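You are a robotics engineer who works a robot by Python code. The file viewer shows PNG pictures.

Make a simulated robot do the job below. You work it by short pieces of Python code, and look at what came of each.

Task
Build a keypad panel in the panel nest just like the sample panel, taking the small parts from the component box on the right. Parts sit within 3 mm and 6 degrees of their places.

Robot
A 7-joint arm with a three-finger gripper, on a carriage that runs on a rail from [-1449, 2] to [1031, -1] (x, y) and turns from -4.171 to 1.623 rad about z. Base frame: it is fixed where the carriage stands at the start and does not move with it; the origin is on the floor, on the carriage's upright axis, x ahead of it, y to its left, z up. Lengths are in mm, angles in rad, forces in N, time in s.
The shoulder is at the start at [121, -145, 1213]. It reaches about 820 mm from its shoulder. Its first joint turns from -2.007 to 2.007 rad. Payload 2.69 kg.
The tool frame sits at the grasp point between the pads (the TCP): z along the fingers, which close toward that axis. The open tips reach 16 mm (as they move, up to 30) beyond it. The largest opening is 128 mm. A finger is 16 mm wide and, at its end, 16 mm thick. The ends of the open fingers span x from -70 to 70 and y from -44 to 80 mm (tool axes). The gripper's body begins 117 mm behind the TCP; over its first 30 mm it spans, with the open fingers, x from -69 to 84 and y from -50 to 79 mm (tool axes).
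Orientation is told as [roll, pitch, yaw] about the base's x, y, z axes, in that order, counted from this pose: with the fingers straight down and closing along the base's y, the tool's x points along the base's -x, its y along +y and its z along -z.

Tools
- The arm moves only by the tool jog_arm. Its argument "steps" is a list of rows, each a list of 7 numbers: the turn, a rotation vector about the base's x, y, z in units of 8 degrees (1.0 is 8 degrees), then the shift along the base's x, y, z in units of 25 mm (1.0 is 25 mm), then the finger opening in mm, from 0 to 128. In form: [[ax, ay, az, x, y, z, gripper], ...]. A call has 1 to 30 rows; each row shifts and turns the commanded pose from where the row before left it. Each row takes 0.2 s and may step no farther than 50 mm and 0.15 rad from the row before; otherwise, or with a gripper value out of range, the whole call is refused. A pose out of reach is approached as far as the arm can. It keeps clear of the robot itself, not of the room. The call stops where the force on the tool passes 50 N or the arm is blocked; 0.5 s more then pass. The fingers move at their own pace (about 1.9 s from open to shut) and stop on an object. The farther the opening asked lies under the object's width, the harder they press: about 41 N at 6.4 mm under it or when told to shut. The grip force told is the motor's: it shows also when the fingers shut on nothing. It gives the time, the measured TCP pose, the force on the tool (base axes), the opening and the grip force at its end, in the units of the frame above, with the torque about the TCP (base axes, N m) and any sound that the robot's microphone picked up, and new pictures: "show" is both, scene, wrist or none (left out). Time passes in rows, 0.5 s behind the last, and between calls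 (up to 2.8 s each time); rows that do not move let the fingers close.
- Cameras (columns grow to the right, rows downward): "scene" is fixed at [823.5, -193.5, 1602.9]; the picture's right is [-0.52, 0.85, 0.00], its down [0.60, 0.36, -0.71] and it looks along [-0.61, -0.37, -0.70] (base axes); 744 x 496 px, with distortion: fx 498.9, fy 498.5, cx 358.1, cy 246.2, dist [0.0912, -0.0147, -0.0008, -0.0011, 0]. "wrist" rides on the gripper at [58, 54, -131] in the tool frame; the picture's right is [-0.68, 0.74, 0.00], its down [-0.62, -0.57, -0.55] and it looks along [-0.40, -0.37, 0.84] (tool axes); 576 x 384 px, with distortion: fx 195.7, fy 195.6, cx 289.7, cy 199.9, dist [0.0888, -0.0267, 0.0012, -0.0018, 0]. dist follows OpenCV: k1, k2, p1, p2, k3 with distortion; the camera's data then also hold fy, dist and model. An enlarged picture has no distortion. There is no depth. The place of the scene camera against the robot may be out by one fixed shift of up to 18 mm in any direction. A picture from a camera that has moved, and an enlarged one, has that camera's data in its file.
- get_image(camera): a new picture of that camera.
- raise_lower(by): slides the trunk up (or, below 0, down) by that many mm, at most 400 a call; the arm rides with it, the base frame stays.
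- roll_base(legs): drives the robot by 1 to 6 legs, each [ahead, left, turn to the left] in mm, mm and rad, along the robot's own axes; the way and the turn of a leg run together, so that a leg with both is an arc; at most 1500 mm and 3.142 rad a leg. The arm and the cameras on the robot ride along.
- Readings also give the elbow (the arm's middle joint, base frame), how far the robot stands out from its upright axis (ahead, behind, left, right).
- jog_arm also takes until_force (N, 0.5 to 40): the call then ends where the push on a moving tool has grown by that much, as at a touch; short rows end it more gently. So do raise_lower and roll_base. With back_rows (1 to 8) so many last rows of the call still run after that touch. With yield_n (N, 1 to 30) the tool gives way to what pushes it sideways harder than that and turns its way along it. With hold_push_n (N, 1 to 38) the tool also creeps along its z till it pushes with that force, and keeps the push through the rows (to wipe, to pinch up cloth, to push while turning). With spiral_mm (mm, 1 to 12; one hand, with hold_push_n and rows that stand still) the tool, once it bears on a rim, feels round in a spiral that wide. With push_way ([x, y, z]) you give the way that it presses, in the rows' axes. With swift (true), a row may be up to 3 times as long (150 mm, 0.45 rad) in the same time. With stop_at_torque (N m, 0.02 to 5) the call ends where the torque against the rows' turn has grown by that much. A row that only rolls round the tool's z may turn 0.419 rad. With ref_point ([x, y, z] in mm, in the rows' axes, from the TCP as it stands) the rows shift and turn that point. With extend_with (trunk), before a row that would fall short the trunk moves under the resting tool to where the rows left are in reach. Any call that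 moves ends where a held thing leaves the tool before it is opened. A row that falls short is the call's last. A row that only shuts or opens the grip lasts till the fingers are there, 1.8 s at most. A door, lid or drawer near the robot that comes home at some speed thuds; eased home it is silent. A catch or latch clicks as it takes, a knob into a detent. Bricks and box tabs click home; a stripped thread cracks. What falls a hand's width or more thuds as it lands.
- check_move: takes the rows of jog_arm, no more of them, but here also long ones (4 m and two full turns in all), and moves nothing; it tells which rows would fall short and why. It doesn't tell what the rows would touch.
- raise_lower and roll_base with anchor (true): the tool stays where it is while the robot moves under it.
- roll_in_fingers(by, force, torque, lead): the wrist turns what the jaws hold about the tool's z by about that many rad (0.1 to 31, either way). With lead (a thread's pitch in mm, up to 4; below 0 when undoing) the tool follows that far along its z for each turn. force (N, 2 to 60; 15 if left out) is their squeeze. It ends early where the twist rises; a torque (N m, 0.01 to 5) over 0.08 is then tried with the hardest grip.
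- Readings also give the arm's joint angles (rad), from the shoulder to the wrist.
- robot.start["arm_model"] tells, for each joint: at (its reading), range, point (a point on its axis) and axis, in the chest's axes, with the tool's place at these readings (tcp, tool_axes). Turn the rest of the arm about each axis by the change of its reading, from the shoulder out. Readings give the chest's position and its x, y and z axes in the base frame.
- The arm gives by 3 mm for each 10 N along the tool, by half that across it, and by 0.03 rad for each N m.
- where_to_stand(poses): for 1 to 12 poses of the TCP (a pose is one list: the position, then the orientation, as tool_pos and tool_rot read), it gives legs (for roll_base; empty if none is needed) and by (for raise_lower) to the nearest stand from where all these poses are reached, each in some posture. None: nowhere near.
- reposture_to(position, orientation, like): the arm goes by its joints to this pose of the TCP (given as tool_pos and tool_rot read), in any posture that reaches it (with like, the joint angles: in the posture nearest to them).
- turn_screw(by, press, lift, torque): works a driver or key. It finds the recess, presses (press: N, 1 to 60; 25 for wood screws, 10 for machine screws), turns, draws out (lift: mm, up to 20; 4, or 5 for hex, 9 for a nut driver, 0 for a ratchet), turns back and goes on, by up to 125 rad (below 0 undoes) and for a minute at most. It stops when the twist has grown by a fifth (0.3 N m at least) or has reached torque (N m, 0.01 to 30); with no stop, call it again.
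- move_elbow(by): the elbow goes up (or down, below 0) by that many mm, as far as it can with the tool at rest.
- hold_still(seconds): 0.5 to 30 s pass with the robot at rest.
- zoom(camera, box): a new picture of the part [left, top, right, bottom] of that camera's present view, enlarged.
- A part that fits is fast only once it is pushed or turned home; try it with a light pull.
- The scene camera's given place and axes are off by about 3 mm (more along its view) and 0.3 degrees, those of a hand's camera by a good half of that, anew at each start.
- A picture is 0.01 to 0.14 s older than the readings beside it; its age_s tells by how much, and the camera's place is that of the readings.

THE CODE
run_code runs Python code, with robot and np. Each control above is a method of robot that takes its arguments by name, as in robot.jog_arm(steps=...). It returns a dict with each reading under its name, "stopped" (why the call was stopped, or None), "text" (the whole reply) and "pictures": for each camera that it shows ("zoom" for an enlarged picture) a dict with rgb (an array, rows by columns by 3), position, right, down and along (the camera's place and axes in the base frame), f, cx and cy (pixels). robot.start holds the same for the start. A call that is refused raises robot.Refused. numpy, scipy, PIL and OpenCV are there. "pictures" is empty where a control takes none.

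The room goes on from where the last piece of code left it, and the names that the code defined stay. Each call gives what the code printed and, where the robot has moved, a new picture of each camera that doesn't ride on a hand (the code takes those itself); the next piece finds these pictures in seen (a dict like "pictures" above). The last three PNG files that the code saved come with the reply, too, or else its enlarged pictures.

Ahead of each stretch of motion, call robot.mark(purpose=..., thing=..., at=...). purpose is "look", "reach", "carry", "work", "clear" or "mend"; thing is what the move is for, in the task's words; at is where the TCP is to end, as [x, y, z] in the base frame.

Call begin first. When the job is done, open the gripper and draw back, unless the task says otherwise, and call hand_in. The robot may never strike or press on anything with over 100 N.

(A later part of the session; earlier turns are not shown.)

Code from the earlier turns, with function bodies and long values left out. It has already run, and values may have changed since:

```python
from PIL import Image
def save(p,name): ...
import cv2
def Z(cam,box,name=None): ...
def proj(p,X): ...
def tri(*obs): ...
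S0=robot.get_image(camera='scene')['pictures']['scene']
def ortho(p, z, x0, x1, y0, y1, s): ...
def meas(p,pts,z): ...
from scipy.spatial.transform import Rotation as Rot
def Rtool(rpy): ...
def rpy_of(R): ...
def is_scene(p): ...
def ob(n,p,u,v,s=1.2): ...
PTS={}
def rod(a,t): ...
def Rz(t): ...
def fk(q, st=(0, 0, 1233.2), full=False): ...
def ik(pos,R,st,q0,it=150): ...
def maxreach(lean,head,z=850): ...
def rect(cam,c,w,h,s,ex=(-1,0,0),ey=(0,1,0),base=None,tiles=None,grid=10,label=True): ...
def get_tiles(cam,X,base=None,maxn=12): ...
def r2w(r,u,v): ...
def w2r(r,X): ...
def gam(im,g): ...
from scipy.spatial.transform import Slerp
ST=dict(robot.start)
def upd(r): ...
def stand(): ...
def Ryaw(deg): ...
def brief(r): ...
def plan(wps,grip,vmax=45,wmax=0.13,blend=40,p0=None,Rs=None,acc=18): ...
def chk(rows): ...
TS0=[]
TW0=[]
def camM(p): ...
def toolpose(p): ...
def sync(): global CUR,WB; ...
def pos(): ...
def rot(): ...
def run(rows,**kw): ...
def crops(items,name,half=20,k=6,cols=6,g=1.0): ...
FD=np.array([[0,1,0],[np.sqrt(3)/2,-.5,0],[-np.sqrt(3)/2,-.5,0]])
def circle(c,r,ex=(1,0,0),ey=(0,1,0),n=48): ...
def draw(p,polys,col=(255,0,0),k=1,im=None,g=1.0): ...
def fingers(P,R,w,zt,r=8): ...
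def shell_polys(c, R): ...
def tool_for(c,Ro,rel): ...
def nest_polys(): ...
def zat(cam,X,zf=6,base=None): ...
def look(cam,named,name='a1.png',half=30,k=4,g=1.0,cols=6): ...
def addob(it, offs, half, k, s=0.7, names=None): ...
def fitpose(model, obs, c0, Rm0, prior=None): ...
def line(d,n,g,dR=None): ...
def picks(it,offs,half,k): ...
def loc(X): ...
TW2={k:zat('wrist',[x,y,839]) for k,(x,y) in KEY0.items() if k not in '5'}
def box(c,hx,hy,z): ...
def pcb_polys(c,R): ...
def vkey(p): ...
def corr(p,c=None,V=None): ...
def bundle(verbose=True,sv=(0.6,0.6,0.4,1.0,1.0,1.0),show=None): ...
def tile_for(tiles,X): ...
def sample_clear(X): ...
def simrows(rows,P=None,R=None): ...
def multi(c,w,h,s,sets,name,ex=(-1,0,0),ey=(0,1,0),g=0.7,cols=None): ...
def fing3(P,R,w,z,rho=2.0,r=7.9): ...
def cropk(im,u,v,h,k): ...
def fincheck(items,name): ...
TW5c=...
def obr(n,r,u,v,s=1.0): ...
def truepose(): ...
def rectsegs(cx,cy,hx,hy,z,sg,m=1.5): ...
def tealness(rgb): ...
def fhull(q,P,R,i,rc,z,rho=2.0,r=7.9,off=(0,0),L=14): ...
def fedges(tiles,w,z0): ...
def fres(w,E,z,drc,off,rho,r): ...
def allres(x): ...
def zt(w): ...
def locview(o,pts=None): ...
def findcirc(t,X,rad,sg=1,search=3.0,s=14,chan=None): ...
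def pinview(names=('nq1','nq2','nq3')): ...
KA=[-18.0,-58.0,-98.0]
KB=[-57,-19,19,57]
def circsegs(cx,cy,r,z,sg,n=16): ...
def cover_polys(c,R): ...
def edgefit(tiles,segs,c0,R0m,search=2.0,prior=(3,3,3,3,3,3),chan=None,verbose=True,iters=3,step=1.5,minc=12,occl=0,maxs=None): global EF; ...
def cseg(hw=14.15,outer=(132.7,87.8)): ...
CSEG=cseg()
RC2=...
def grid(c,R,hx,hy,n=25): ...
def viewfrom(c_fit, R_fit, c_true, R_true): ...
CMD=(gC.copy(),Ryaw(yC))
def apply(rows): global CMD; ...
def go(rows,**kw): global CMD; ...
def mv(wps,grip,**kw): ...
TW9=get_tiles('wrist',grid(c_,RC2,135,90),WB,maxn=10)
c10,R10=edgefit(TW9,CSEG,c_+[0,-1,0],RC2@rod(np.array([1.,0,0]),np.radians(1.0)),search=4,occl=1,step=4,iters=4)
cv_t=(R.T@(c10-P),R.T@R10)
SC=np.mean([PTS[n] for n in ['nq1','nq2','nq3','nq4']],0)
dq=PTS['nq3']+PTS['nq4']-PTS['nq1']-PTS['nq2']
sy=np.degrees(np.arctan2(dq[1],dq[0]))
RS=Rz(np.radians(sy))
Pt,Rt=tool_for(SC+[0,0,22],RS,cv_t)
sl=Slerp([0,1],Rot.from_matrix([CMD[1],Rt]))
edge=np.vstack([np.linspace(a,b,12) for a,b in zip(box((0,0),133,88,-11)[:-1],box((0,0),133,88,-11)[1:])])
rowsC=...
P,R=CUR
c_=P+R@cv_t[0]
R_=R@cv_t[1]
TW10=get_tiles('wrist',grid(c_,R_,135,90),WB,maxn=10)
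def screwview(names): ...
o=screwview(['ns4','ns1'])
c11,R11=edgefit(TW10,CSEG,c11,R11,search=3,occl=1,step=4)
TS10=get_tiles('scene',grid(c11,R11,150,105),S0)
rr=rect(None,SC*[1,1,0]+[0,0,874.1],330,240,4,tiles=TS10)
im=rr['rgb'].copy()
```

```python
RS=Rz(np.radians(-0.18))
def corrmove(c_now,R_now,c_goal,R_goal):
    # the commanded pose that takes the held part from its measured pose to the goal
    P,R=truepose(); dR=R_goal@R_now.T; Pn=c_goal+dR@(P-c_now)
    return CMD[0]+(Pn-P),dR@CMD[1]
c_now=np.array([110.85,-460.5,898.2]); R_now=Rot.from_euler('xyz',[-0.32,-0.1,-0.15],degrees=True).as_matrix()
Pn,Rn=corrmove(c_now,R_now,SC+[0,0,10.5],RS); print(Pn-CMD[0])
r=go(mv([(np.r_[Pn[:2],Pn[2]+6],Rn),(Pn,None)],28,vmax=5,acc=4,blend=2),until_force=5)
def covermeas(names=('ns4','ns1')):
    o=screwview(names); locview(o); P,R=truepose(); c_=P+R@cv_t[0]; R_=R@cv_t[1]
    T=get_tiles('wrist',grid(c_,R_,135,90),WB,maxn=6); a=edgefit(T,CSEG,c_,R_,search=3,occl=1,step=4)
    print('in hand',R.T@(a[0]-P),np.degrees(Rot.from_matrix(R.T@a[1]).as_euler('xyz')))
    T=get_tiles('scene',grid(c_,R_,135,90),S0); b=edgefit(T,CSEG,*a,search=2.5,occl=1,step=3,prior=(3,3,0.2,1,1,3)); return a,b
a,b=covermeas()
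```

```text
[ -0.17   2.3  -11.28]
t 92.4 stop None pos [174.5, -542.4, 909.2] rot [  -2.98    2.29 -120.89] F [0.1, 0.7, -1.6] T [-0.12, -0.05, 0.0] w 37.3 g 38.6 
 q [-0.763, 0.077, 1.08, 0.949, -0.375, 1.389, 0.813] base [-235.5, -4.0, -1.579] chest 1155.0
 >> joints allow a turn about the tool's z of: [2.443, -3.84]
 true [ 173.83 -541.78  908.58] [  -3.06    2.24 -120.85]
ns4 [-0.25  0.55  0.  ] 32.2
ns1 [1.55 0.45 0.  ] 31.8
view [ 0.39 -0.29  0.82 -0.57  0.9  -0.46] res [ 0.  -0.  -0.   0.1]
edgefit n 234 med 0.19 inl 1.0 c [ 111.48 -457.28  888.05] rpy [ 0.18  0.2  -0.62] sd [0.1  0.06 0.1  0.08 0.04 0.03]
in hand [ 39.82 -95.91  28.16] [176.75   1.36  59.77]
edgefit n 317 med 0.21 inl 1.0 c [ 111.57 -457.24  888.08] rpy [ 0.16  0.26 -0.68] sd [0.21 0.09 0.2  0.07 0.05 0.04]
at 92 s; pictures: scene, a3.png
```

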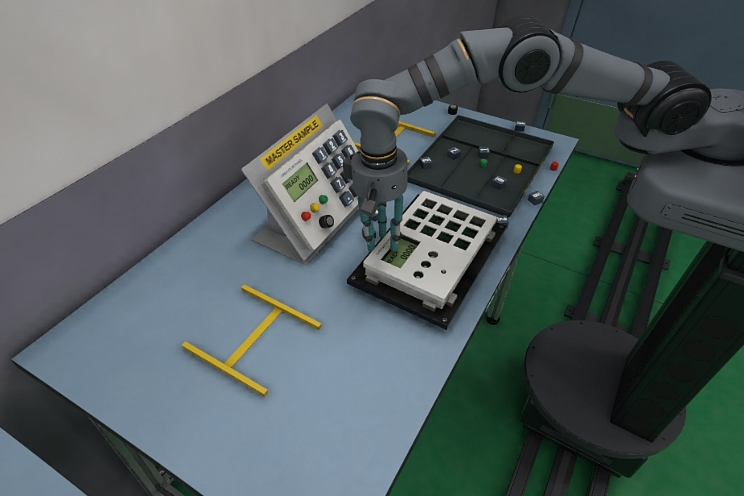

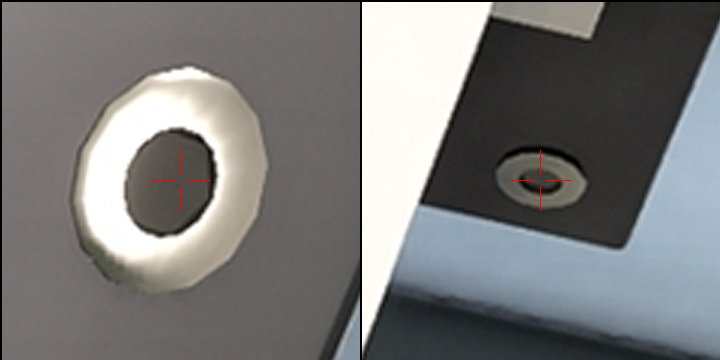

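```python
c_now=(a[0]+b[0])/2; R_now=Rot.from_matrix([a[1],b[1]]).mean().as_matrix()
Pn,Rn=corrmove(c_now,R_now,SC+[0,0,9.3],RS); print(Pn-CMD[0])
r=go(mv([(Pn,Rn)],28,vmax=5,acc=4),until_force=5)
a,b=covermeas()
```

```text
[-0.24 -0.2  -1.26]
t 93.0 stop None pos [174.0, -543.0, 908.3] rot [  -2.86    2.06 -120.26] F [0.7, 1.1, -0.1] T [-0.1, -0.07, -0.01] w 37.3 g 38.4 
 q [-0.764, 0.079, 1.075, 0.963, -0.37, 1.374, 0.81] base [-235.5, -4.0, -1.579] chest 1155.0
 >> joints allow a turn about the tool's z of: [2.443, -3.84]
 true [ 174.02 -541.86  908.26] [  -2.87    2.05 -120.33]
ns4 [-0.35  0.75  0.  ] 36.6
ns1 [0.75 0.55 0.  ] 28.7
view [ 0.39 -0.49  0.56 -0.78  0.27 -0.66] res [ 0.1 -0.  -0.1  0. ]
edgefit n 234 med 0.19 inl 1.0 c [ 111.05 -458.22  886.94] rpy [-0.08  0.09 -0.13] sd [0.1  0.06 0.1  0.08 0.04 0.03]
in hand [ 39.82 -95.9   28.15] [176.75   1.37  59.77]
edgefit n 315 med 0.21 inl 1.0 c [ 110.66 -458.17  886.98] rpy [-0.02  0.13 -0.14] sd [0.22 0.09 0.2  0.07 0.05 0.04]
at 93 s; pictures: scene, a3.png
```

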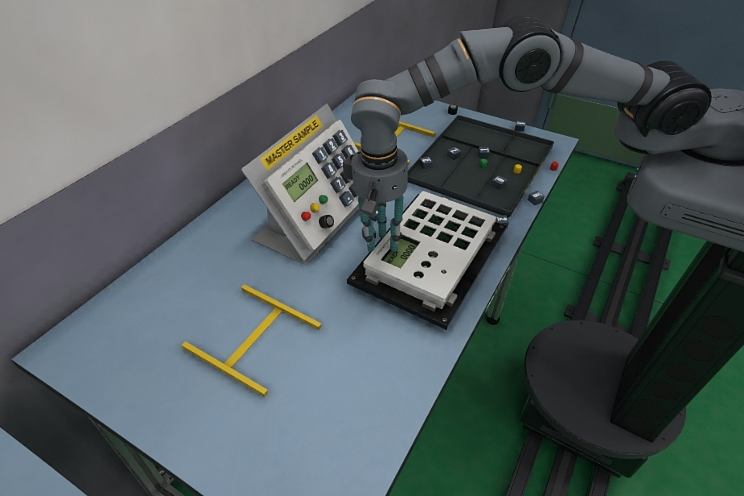

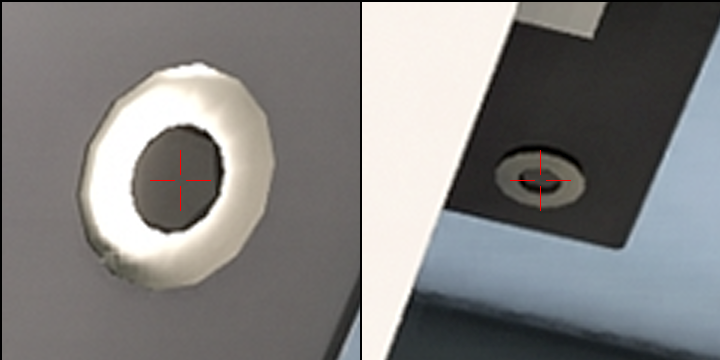

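```python
r=go(line([-0.15,0.15,-1.5],1,28)+line([0,0,-7],5,28),until_force=5)
a,b=covermeas()
zz=Z('scene',[345,235,469,318],'a1.png')
```

```text
t 94.4 stop None pos [175.9, -541.2, 901.1] rot [  -2.86    2.18 -120.44] F [0.0, -0.1, 2.1] T [-0.09, -0.07, 0.01] w 37.3 g 37.8 
 q [-0.764, 0.079, 1.093, 0.958, -0.365, 1.361, 0.813] base [-235.5, -4.0, -1.579] chest 1155.1
 >> joints allow a turn about the tool's z of: [2.443, -3.84]
 true [ 173.51 -541.51  901.51] [  -2.96    2.2  -120.38]
ns4 [-0.75  0.85  0.  ] 37.4
ns1 [0.15 0.55 0.  ] 34.6
view [ 0.71 -0.57  0.56 -0.86 -0.24 -0.89] res [ 0.1 -0.  -0.1  0. ]
edgefit n 233 med 0.18 inl 1.0 c [ 111.04 -457.82  880.38] rpy [ 0.1   0.07 -0.2 ] sd [0.1  0.06 0.1  0.08 0.04 0.03]
in hand [ 39.83 -95.87  28.13] [176.76   1.36  59.78]
edgefit n 317 med 0.21 inl 1.0 c [ 111.11 -457.5   880.39] rpy [ 0.06  0.14 -0.19] sd [0.2  0.09 0.19 0.07 0.05 0.04]
at 94 s; pictures: scene, a3.png, a1.png
```

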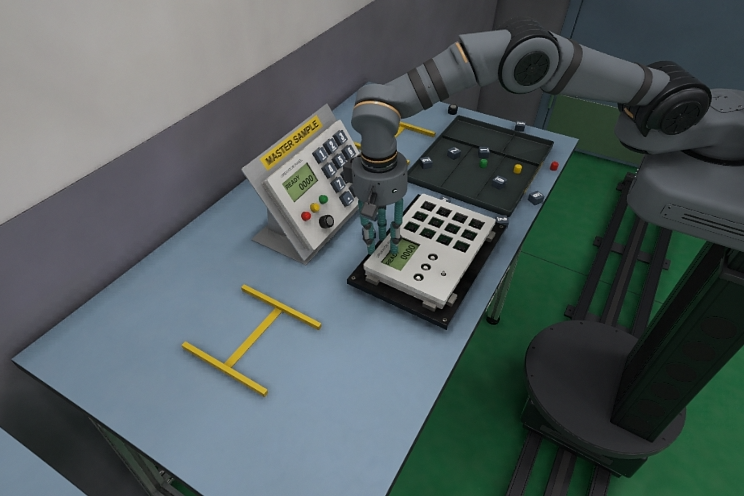

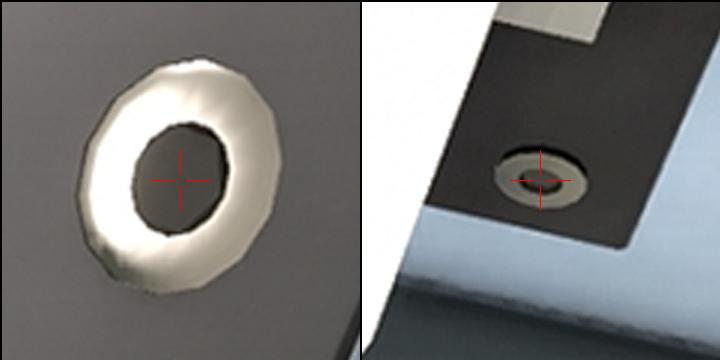

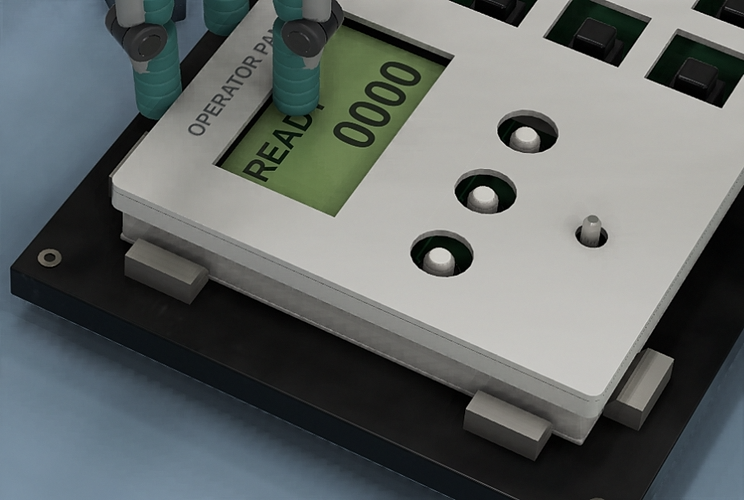

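```python
P,R=truepose()
tgt=np.r_[SC[:2]+[5,5],880.4+3+zt(16)]
robot.mark(purpose='work',thing='press the front cover home',at=[float(v) for v in tgt-[0,0,6.5]])
off=CMD[0]-P; off[2]=-1.0
rows=[[0]*6+[48]]+mv([(CMD[0]+[0,0,22],None),(tgt+off+[0,0,8],Ryaw(-120)),(tgt+off,None)],[48,16,16],vmax=22,acc=8,blend=[8,8])
r=go(rows)
T=get_tiles('scene',grid(SC,RS,135,90),S0); b=edgefit(T,CSEG,SC+[0,0,2],RS,search=3,occl=1,step=3,prior=(0.3,0.3,3,1,1,3))
T=get_tiles('wrist',grid(SC,RS,135,90),WB,maxn=6); a=edgefit(T,CSEG,*b,search=3,occl=1,step=4)
print(a[0]-pos())
zz=Z('scene',[345,195,520,330],'a1.png')
```

```text
t 97.2 stop None pos [115.4, -451.2, 909.2] rot [   0.23    0.23 -120.38] F [1.1, -0.2, 0.6] T [-0.03, -0.03, 0.02] w 15.5 g 0.1 
 q [-0.944, 0.298, 0.681, 1.831, -0.182, 0.73, 0.974] base [-235.5, -4.0, -1.579] chest 1154.8
 >> joints allow a turn about the tool's z of: [2.269, -4.189]
 true [ 114.17 -450.97  908.72] [   0.22    0.09 -120.21]
edgefit n 262 med 0.18 inl 1.0 c [ 110.78 -458.03  878.47] rpy [-0.07  0.08 -0.25] sd [0.29 0.12 0.3  0.08 0.07 0.05]
edgefit n 195 med 0.2 inl 1.0 c [ 110.52 -456.25  877.26] rpy [-0.17 -0.04 -0.17] sd [0.09 0.06 0.07 0.09 0.06 0.03]
[ -3.65  -5.28 -31.46]
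at 97 s; pictures: scene, a1.png
```

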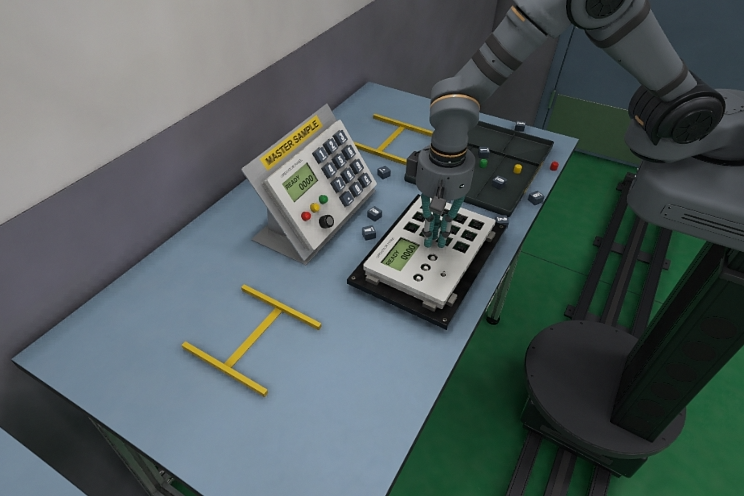

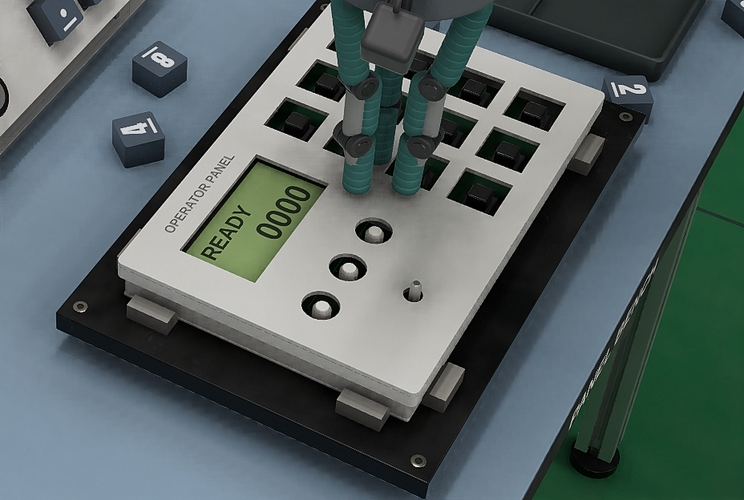

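```python
r=go(line([0,0,-13.5],5,16),until_force=32)
T=get_tiles('scene',grid(SC,RS,135,90),S0); b=edgefit(T,CSEG,SC+[0,0,1],RS,search=3,occl=1,step=3,prior=(0.1,0.3,3,1,1,3))
```

```text
t 98.4 stop None pos [114.4, -451.0, 906.8] rot [   0.11   -0.06 -120.15] F [-3.7, 1.1, 22.5] T [0.15, 0.26, 0.03] w 15.5 g 0.1 
 q [-0.944, 0.297, 0.7, 1.82, -0.183, 0.721, 0.981] base [-235.5, -4.0, -1.579] chest 1156.2
 >> joints allow a turn about the tool's z of: [2.094, -4.189] | heard: snap
 true [ 114.51 -451.58  905.43] [   0.2    -0.01 -120.25]
edgefit n 262 med 0.16 inl 1.0 c [ 110.7  -458.09  877.21] rpy [-0.07  0.09 -0.26] sd [0.1  0.07 0.14 0.08 0.07 0.05]
at 98 s; pictures: scene, 495_zoom.png, 496_zoom.png, 497_zoom.png
```

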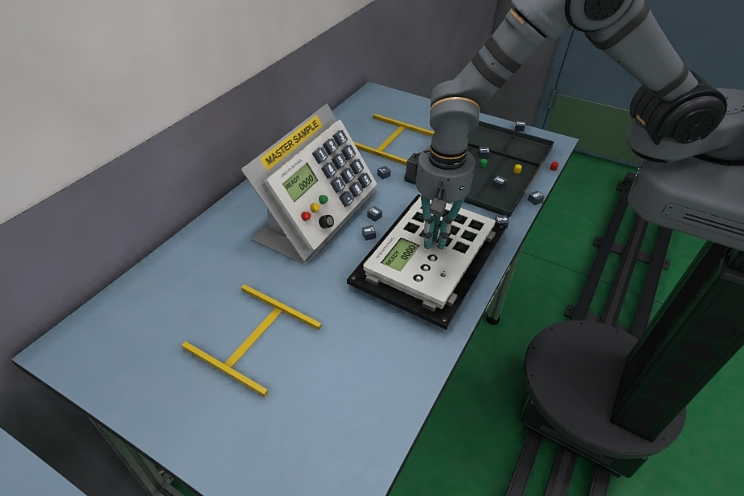

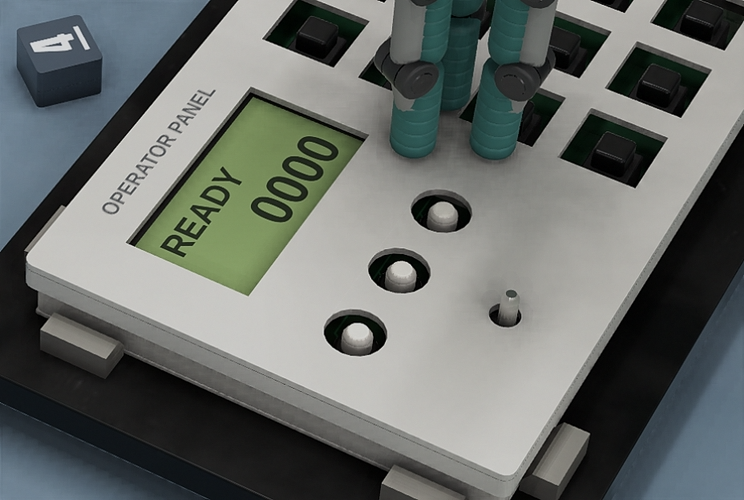

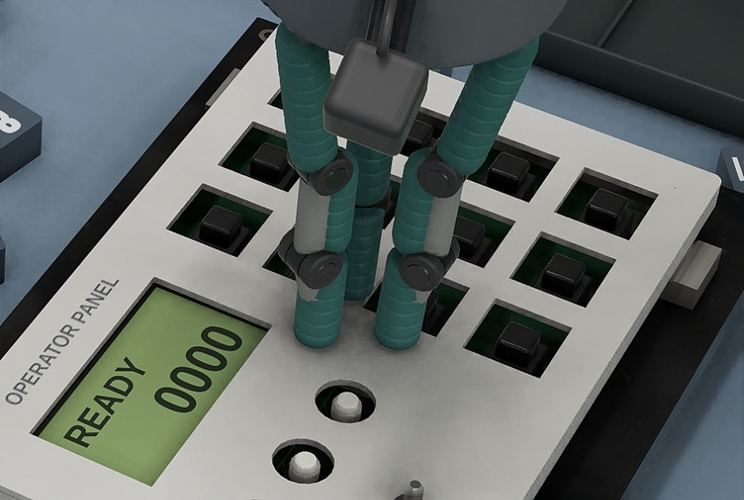

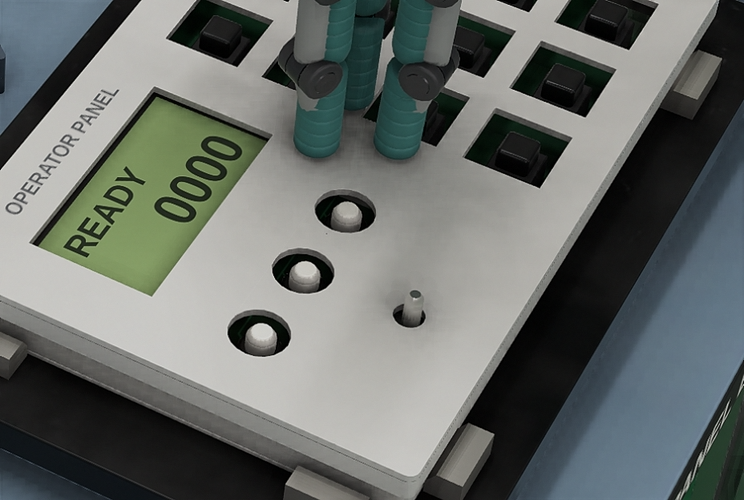

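```python
SC=np.array([110.7,-458.08,877.2]); RS=Rz(np.radians(-0.25))
KEY0={'1':(-324,-506,842.5),'2':(-81,-366,838.7),'3':(-197,-617,842.5),'4':(108,-611,838.7),'5':(-492,-464,838.7),'6':(-202,-325,838.7),'7':(-276,-572,842.5),'8':(45,-632,838.7),'9':(-68,-507,838.7),'0':(-214,-423,842.5),'.':(-103,-693,838.7),'C':(-27,-871,838.7)}
ims=[]
for k,X in KEY0.items():
    tl=TS0 if k in '15678.3' else [TW2[k]] if k in '2409' else TW5c[:1]
    if k=='9': tl=TW0
    r_=rect(None,X,70,70,4.5,tiles=tl); im=gam(r_['rgb'],0.8).copy(); cv2.putText(im,k,(4,18),0,0.7,(255,0,0),2); cv2.drawMarker(im,(157,157),(255,0,0),0,10); ims.append(im)
Image.fromarray(np.vstack([np.hstack(ims[i:i+4]) for i in (0,4,8)])).save('a1.png')
```

```text
at 98 s; pictures: a1.png
```

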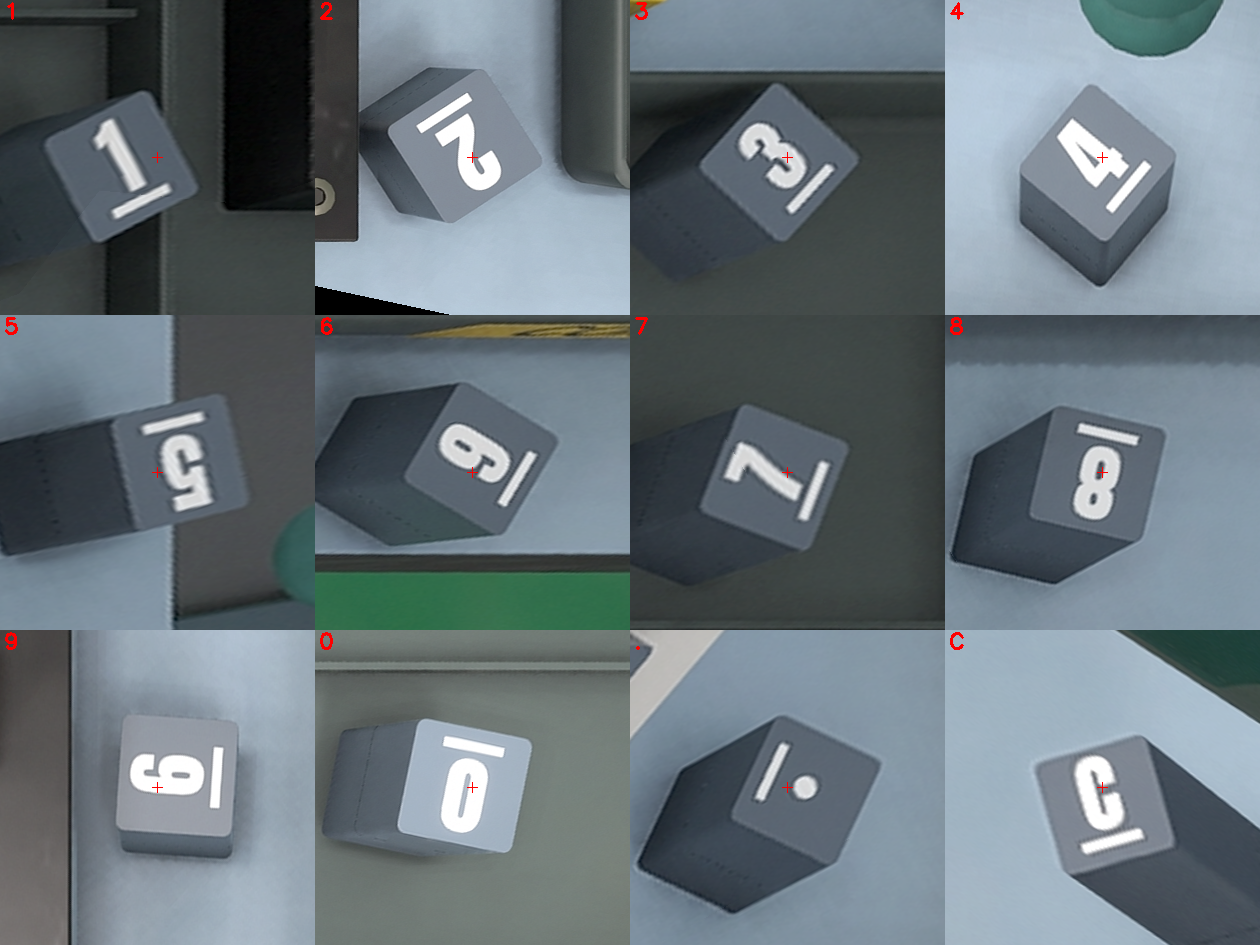

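```python
G0={'1':((122,166),(141,201)),'2':((150,145),(129,112)),'3':((149,162),(180,189)),'4':((153,162),(183,187)),'5':((179,147),(173,108)),'6':((166,143),(203,164)),'7':((144,162),(183,176)),'8':((152,159),(163,119)),'9':((177,145),(216,148)),'0':((149,155),(158,116)),'.':((176,160),(142,142)),'C':((159,175),(167,211))}
KSEG=rectsegs(0,0,13,13,0,0,m=2.5)
ULSEG=rectsegs(0,8.8,6.7,1.1,0,1,m=0.4)
KEYS={}; ims=[]
for k,X in KEY0.items():
    (u,v),(u2,v2)=G0[k]; c=np.array(X)+[-(u-157)/4.5,(v-157)/4.5,0]; yaw=np.degrees(np.arctan2(v2-v,-(u2-u)))-90
    tl=TS0 if k in '15678.3' else [TW2[k]] if k in '240' else TW0 if k=='9' else TW5c[:1]
    c,R=edgefit(tl,KSEG,c,Rz(np.radians(yaw)),search=1.6,prior=(3,3,0.01,0.01,0.01,10),step=1.5,minc=4,verbose=False)
    kk={'6':'9','9':'6'}.get(k,k); KEYS[kk]=(c,np.degrees(np.arctan2(R[1,0],R[0,0]))); print(kk,c,round(KEYS[kk][1],1),EF['n'],round(EF['inl'],2))
    r_=rect(None,c,36,36,8,ex=-R[:,0],ey=R[:,1],tiles=tl); im=gam(r_['rgb'],0.8).copy(); cv2.putText(im,kk,(4,18),0,0.7,(255,0,0),2)
    for P_ in [box((0,0),13,13,0),box((0,8.8),6.7,1.1,0)]: cv2.polylines(im,[np.round(w2r(r_,c+P_@R.T)*16).astype(np.int32)],False,(255,0,0),1,cv2.LINE_AA,4)
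    ims.append(im)
Image.fromarray(np.vstack([np.hstack(ims[i:i+4]) for i in (0,4,8)])).save('a1.png')
```

```text
1 [-316.05 -503.99  842.5 ] 27.5 51 1.0
2 [ -79.38 -368.5   838.7 ] -147.1 56 1.0
3 [-195.22 -615.94  842.5 ] 47.1 56 1.0
4 [ 109.04 -609.92  838.7 ] 50.3 56 1.0
5 [-496.99 -466.33  838.7 ] -167.4 56 1.0
9 [-203.98 -328.02  838.7 ] 59.1 56 1.0
7 [-273.25 -570.9   842.5 ] 68.9 56 1.0
8 [  46.03 -631.73  838.7 ] 166.9 56 1.0
6 [ -72.37 -509.63  838.7 ] 86.0 56 1.0
0 [-212.26 -423.38  842.5 ] 168.6 56 1.0
. [-107.16 -692.47  838.7 ] -115.3 56 1.0
C [ -27.47 -867.06  838.7 ] 15.6 56 1.0
at 98 s; pictures: a1.png
```

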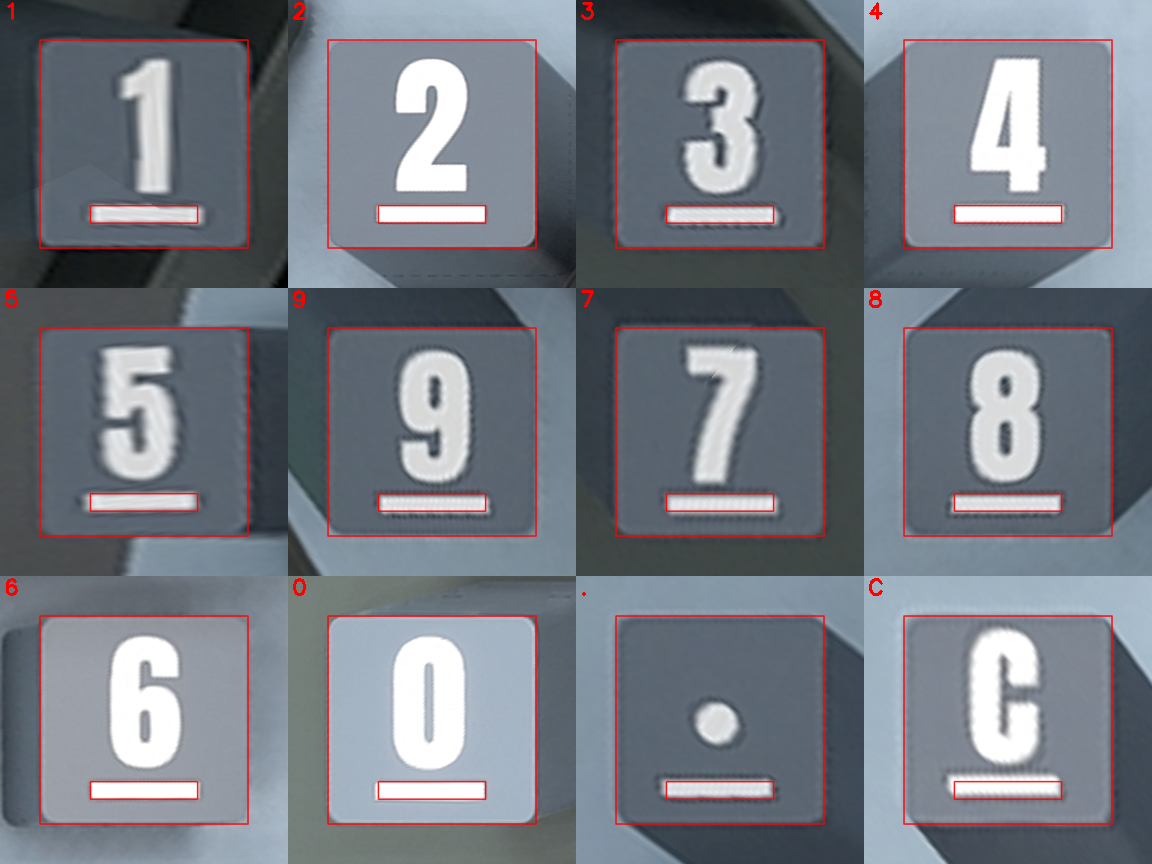

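```python
SLOT={k:(KA[i%3],KB[i//3]) for i,k in enumerate('123456789.0C')}
PLACED=[]
def u2(deg): return np.array([np.cos(np.radians(deg)),np.sin(np.radians(deg)),0])
def yawof(R): return np.degrees(np.arctan2(R[1,0],R[0,0]))
def toolyaw(R): return np.degrees(rpy_of(R)[2])
PSI=[toolyaw(CMD[1])]   # unwrapped yaw of the tool
def arc(Pe,psi,grip,up=28,down=22,zc=None,via=None,vmax=45,Re=None,g0=None,acc=13):
    P0=CMD[0]; p0=PSI[0]; zc=zc or 945
    A=P0+[0,0,up]; B=Pe+[0,0,down]; d=B-A; L=np.linalg.norm(d[:2]); pts=[A]
    if via is not None: pts+=[np.array(v,float) for v in via]
    else:
        f=min(0.35,45/max(L,1))
        if A[2]<zc-8: pts.append(np.r_[(A+f*d)[:2],zc])
        if B[2]<zc-8: pts.append(np.r_[(B-max(f,0.3)*d)[:2],max(zc-8,B[2])])
    pts+=[B,Pe]; X=np.array(pts); s=np.r_[0,np.cumsum(np.linalg.norm(np.diff(X[:-1],axis=0),axis=1))]; s=np.r_[s/s[-1],1]
    wps=[]
    for i,(x,f) in enumerate(zip(X,s)):
        if i and abs((f-s[i-1])*(psi-p0))>150: wps.append(((x+X[i-1])/2,Ryaw(p0+(f+s[i-1])/2*(psi-p0))))
        wps.append((x,Ryaw(p0+f*(psi-p0))))
    G=[g0 if g0 is not None else grip]+[grip]*(len(wps)-1)
    return mv(wps,G,vmax=vmax,wmax=0.147,blend=[0.7*up]+[70]*(len(wps)-3)+[0.75*down],acc=acc)
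def safe_go(rows,psi=None,**kw):
    t=robot.check_move(steps=rows[:30])['text']
    if not t.startswith('every row is in reach'): print('NOT MOVED:',t); return None
    r=go(rows,**kw)
    if psi is not None and not r['stopped']: PSI[0]=psi
    return r
def keyfit(c,R,zsig=1.5,tilt=0.3,search=3.5,name=None,tiles=None,yawsig=10):
    T=tiles or [zat('wrist',c,5 if np.linalg.norm(c-WB['position'])<175 else 6)]
    best=None
    # coarse search on the white underline, then the edges
    r_=rect(None,c,44,44,5,ex=-R[:,0],ey=R[:,1],tiles=T); g=r_['rgb'].astype(np.float32).min(2)
    for dy in np.arange(-20,21,2.5):
        K=np.zeros((101,101),np.float32); Rr=Rz(np.radians(dy))
        def pg(hx,hy): q=box((0,0),hx,hy,0)[:4]@Rr.T; return np.round(np.c_[50-5*q[:,0],50+5*q[:,1]]*16).astype(np.int32)
        A_=np.zeros_like(K); B_=np.zeros_like(K); cv2.fillConvexPoly(A_,pg(6.7,1.1),1,cv2.LINE_8,4); cv2.fillConvexPoly(B_,pg(8.5,2.6),1,cv2.LINE_8,4); B_-=A_
        C=cv2.filter2D(g,-1,A_/A_.sum()-B_/B_.sum()); u0,v0=w2r(r_,c+R@np.array([0,8.8,0]))[0]; yy,xx=np.mgrid[:C.shape[0],:C.shape[1]]; C[np.hypot(xx-u0,yy-v0)>5*(search+3)]=-1e3
        v,u=np.unravel_index(np.argmax(C),C.shape)
        if best is None or C[v,u]>best[0]: best=(C[v,u],r2w(r_,u,v),R@Rr)
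    R1=best[2]; c1=best[1]-R1@np.array([0,8.8,0])
    c2,R2=edgefit(T,KSEG,c1,R1,search=1.5,prior=(4,4,zsig,tilt,tilt,yawsig),step=0.8,minc=4)
    if name:
        im=draw(T[0],[c2+P_@R2.T for P_ in [box((0,0),13,13,0),box((0,8.8),6.7,1.1,0)]],g=0.8); Image.fromarray(im).save(name)
    return c2,R2
def grasp_pose(c,phi,depth,d=2.6,w=31.2): return np.r_[(c-d*u2(phi))[:2],c[2]-depth+zt(w)]
def reach_key(k,side,psi_hint,depth,wo=42,d=2.6,name=None,**kw):
    global JOB
    c,yaw=KEYS[k]; phi=yaw+side
    psi=phi-90+120*np.round((psi_hint-(phi-90))/120)
    G=grasp_pose(c,phi,depth,d); JOB=dict(k=k,side=side,psi=psi,depth=depth,wo=wo,d=d)
    robot.mark(purpose='reach',thing='key '+k,at=[float(v) for v in G])
    r=safe_go(arc(G+[0,0,depth+kw.pop('hover',11)],psi,wo,**kw),psi)
    if r is None or r['stopped']: return
    aim_key()
def aim_key(name='a1.png'):
    c,yaw=KEYS[JOB['k']]
    c2,R2=keyfit(c,Rz(np.radians(yaw)),name=name); y2=yaw+((yawof(R2)-yaw+180)%360-180); phi=y2+JOB['side']
    G=grasp_pose(c2,phi,JOB['depth'],JOB['d']); P,R=truepose()
    JOB.update(c=c2,yaw=y2,delta=G-P,psi2=JOB['psi']+y2-yaw); print('key',c2-c,'yaw',round(y2-yaw,1),'delta',JOB['delta'])
reach_key('1',90,-100,9.0,up=38)
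```

```text
t 101.9 stop None pos [-314.6, -508.5, 883.4] rot [  0.17   0.   -92.53] F [-0.2, 0.5, -0.4] T [0.03, 0.0, 0.02] w 41.6 g 0.0 
 q [-0.113, 0.426, 0.618, 2.171, -0.093, 0.408, -0.387] base [-235.5, -4.0, -1.579] chest 1156.3
 >> joints allow a turn about the tool's z of: [3.665, -2.793]
 true [-316.75 -507.82  883.77] [  0.09  -0.14 -92.47]
edgefit n 104 med 0.27 inl 0.91 c [-318.18 -502.4   842.73] rpy [ 0.07 -0.14 27.22] sd [0.13 0.14 0.41 0.37 0.28 0.27]
key [-2.13  1.59  0.23] yaw -0.2 delta [ -0.24   3.1  -20.88]
at 102 s; pictures: scene, a1.png
```

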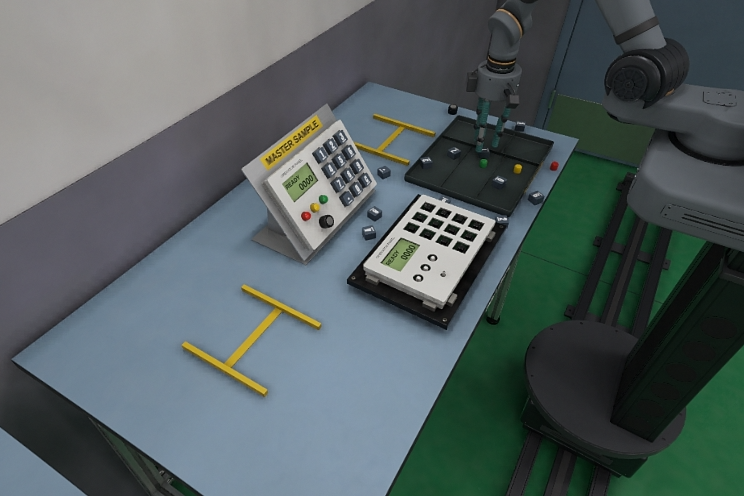

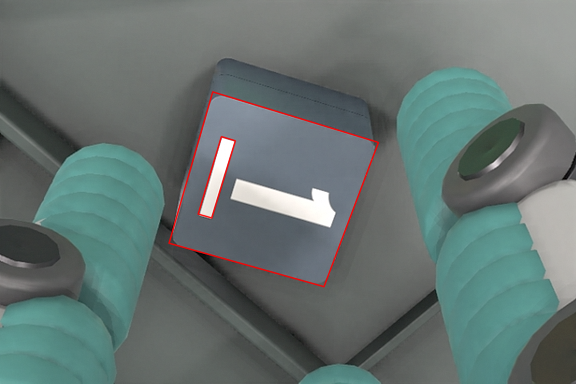

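```python
def grab_key(force_w=24,dz=0.0):
    d=JOB['delta']+[0,0,dz]; Pe=CMD[0]+d; psi=PSI[0]+JOB['psi2']-JOB['psi']
    r=go(mv([(np.r_[Pe[:2],Pe[2]+0.55*abs(d[2])],Ryaw(psi)),(Pe,None)],JOB['wo'],vmax=9,acc=6,blend=4),until_force=6); PSI[0]=psi
    if r['stopped']: return False
    r=go([[0]*6+[force_w]])
    return inhand()
def inhand(name='a1.png'):
    P,R=truepose(); phi=JOB['yaw']+JOB['side']
    c=P+JOB['d']*u2(phi)+[0,0,JOB['depth']-zt(31.2)]
    c2,R2=keyfit(c,Rz(np.radians(JOB['yaw'])),zsig=1.5,tilt=1.0,name=name)
    JOB['rel']=(R.T@(c2-P),R.T@R2)
    print('in hand: offset',Rz(np.radians(phi)).T@(c2-P),'depth',round(zt(ST['width'])-JOB['rel'][0][2],1),'turn',round((yawof(R2)-JOB['yaw']+180)%360-180,1),'w',ST['width'],'F',ST['grasp_force'])
    return True
grab_key(24,dz=0.5)
```

```text
t 103.4 stop None pos [-314.9, -506.2, 862.8] rot [  0.17   0.   -92.65] F [-0.9, 0.2, -0.9] T [0.0, -0.02, 0.03] w 41.6 g 0.1 
 q [-0.12, 0.438, 0.679, 2.187, -0.066, 0.319, -0.374] base [-235.5, -4.0, -1.579] chest 1156.3
 >> joints allow a turn about the tool's z of: [3.665, -2.967]
 true [-316.07 -505.37  863.34] [  0.16  -0.07 -92.57]
t 104.5 stop None pos [-314.9, -506.0, 862.6] rot [  0.29   0.06 -92.88] F [0.9, -0.2, 1.7] T [0.0, -0.01, 0.0] w 29.7 g 31.5 
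 q [-0.12, 0.44, 0.679, 2.187, -0.066, 0.318, -0.368] base [-235.5, -4.0, -1.579] chest 1156.2
 >> mean force: [-0.01, -0.31, 0.03] | joints allow a turn about the tool's z of: [3.665, -2.967]
 true [-313.7  -505.07  862.45] [  0.12  -0.05 -92.92]
edgefit n 57 med 0.03 inl 0.98 c [-314.69 -502.72  841.96] rpy [ 0.04 -0.07 30.58] sd [0.3  0.35 0.89 0.89 0.63 0.52]
in hand: offset [  2.54  -0.19 -20.49] depth 8.6 turn 3.4 w 29.7 F 31.5
at 105 s; pictures: scene, a1.png
```

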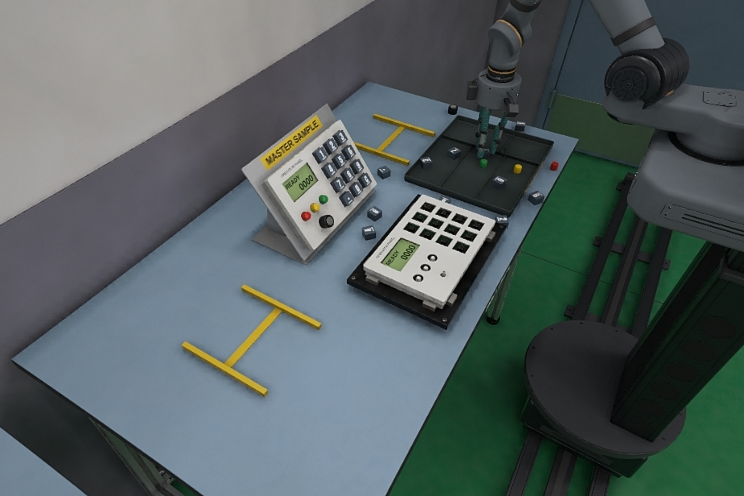

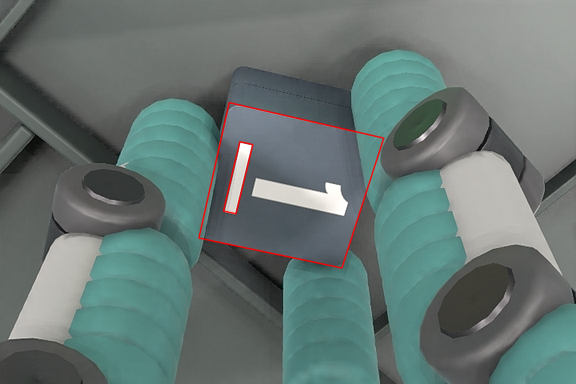

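```python
def slotpos(k,z): return np.r_[(SC+RS@np.array([*SLOT[k],0]))[:2],z]
def carry_key(ztop=899.5,**kw):
    k=JOB['k']; Pt,Rt=tool_for(slotpos(k,ztop),RS,JOB['rel']); want=PSI[0]-JOB['yaw']; psi=toolyaw(Rt); psi+=360*np.round((JOB.get('psi_place',want)-psi)/360)
    robot.mark(purpose='carry',thing='key '+k+' to its switch',at=[float(v) for v in Pt-[0,0,ztop-888.4]])
    r=safe_go(arc(Pt,psi,JOB['gw'],**dict(dict(up=35,down=22,zc=950),**kw)),psi)
    if r is None or r['stopped']: return False
    return aim_slot()
def coverview(near=None,rad=95):
    S=[]
    for s_ in CSEG:
        m=(np.array(s_[0])+np.array(s_[1]))/2
        if any(abs(m[0]-SLOT[k][0])<16 and abs(m[1]-SLOT[k][1])<16 for k in PLACED+([JOB['k']] if JOB.get('k') in SLOT else [])): continue
        S.append(s_)
    S+=sum([circsegs(a,20,10,0,-1) for a,n in zip((39.8,71.6,103.4),('green','yellow','red')) if n not in PLACED and n!=JOB.get('k')],[])
    T=get_tiles('wrist',grid(SC,RS,134,89),WB,maxn=7)
    c,R=edgefit(T,S,SC,RS,search=3.5,occl=1,step=3,iters=4,prior=(3,3,3,0.4,0.4,0.6),minc=20)
    viewfrom(c,R,SC,RS); return EF['inl']
def aim_slot(name='a1.png'):
    ok=coverview(); P,R=truepose(); c=P+R@JOB['rel'][0]; Rk=R@JOB['rel'][1]
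    c2,R2=keyfit(c,Rk,zsig=0.3,tilt=0.5,name=name,search=1.5); print('slip in hand',R.T@(c2-c),round(yawof(R2)-yawof(Rk),1))
    JOB['rel']=(R.T@(c2-P),R.T@R2); JOB['now']=(c2,R2)
    print('key top',c2,'off slot',(c2-slotpos(JOB['k'],0))[:2],'rpy',np.degrees(Rot.from_matrix(R2).as_euler('xyz')),'cmd-true',CMD[0]-P); return ok>0.7
JOB['gw']=24
carry_key()
Image.fromarray(draw(WB,cover_polys(SC,RS),k=2)).save('a2.png')
```

```text
t 108.1 stop None pos [93.4, -518.9, 917.5] rot [   0.11   -0.06 -123.87] F [-0.8, 0.5, 0.7] T [0.0, 0.0, 0.0] w 32.4 g 40.2 
 q [-0.777, 0.204, 0.757, 1.611, -0.237, 0.899, 0.92] base [-235.5, -4.0, -1.579] chest 1156.2
 >> joints allow a turn about the tool's z of: [2.269, -4.014]
 true [  94.16 -519.05  918.94] [  -0.     -0.03 -123.89]
edgefit n 254 med 0.23 inl 1.0 c [ 111.93 -456.72  877.38] rpy [ 0.14  0.08 -0.26] sd [0.08 0.06 0.1  0.08 0.06 0.04]
view [-1.46 -0.92  0.01 -2.53 -1.43  0.26]
edgefit n 59 med 0.31 inl 0.93 c [  93.1  -516.76  898.46] rpy [0.03 5.53 0.96] sd [0.16 0.09 0.31 0.51 0.63 0.5 ]
slip in hand [ 0.79 -0.72 -0.06] 1.3
key top [  93.1  -516.76  898.46] off slot [ 0.65 -1.76] rpy [0.03 5.53 0.96] cmd-true [-0.77  2.8   1.11]
at 108 s; pictures: scene, a1.png, a2.png
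```

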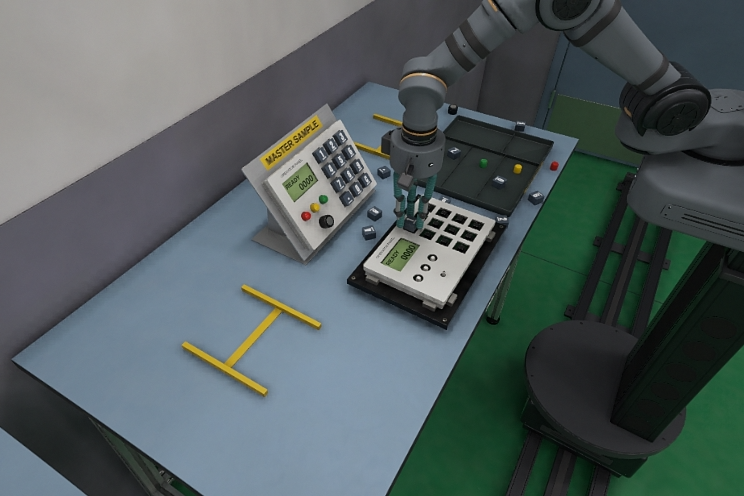

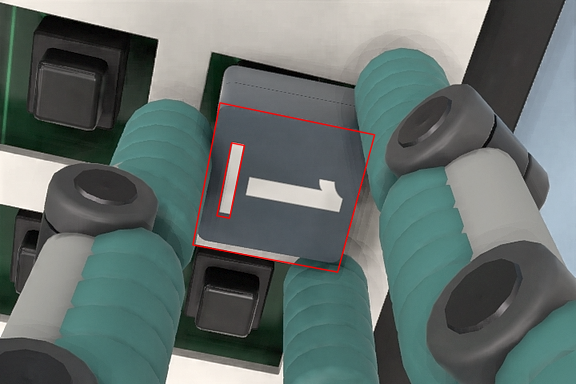

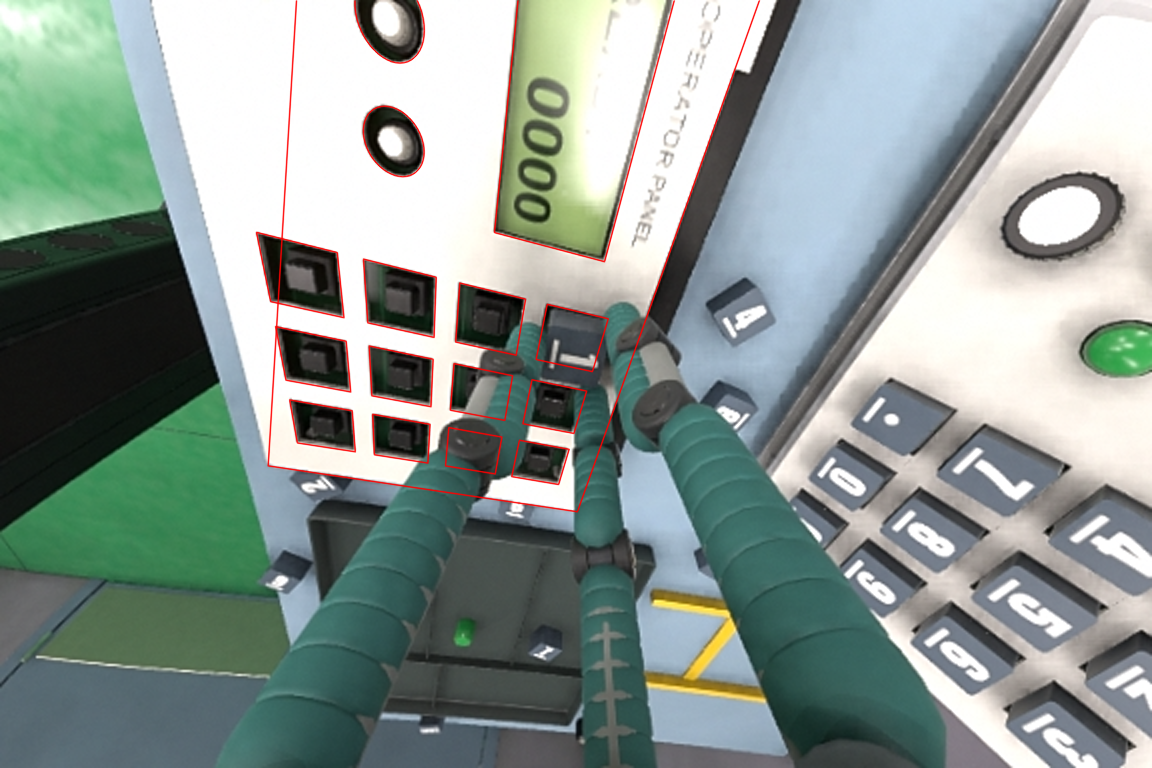

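```python
def ulmeas(T,c,R):
    r_=rect(None,c,30,30,20,ex=-R[:,0],ey=R[:,1],tiles=T); g=r_['rgb'].astype(float).min(2)
    def cross(p,lo):
        t=(p.max()+np.median(np.r_[p[:4],p[-4:]]))/2; i=np.where(p>t)[0]; a,b=i[0],i[-1]
        return lo+a-(p[a]-t)/(p[a]-p[a-1]),lo+b+(p[b]-t)/(p[b]-p[b+1])
    v0,v1=cross(g[440:520,220:380].mean(1),440); u0,u1=cross(g[465:490,130:470].mean(0),130)
    return np.array([15-(u0+.5)/20,15-(u1+.5)/20,(v0+.5)/20-15,(v1+.5)/20-15])
for k in '204':
    c,R=edgefit([TW2[k]],KSEG,KEYS[k][0],Rz(np.radians(KEYS[k][1])),search=1,prior=(3,3,3,0.01,0.01,10),step=0.8,minc=4); print(ulmeas([TW2[k]],c,R))
Tn=[zat('wrist',JOB['now'][0],6)]
Image.fromarray(cv2.resize(gam(Tn[0]['rgb'],0.8),None,fx=2,fy=2,interpolation=cv2.INTER_CUBIC)).save('a1.png')
zz=zat('scene',JOB['now'][0]); save(zz,'a2.png')
```

```text
edgefit n 104 med 0.19 inl 1.0 c [ -80.18 -368.39  837.41] rpy [   0.     -0.   -147.11] sd [0.51 0.08 0.8  0.01 0.01 0.31]
[ 6.9  -6.66  7.73  9.79]
edgefit n 104 med 0.15 inl 1.0 c [-212.77 -423.43  842.02] rpy [ -0.    -0.   168.66] sd [1.   0.1  0.95 0.01 0.01 0.4 ]
[ 7.09 -6.53  7.8  10.04]
edgefit n 103 med 0.13 inl 1.0 c [ 108.96 -610.87  837.23] rpy [ 0.   -0.   50.28] sd [0.11 0.85 1.3  0.01 0.01 0.53]
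[ 6.61 -6.94  7.69  9.78]
at 108 s; pictures: a1.png, a2.png
```

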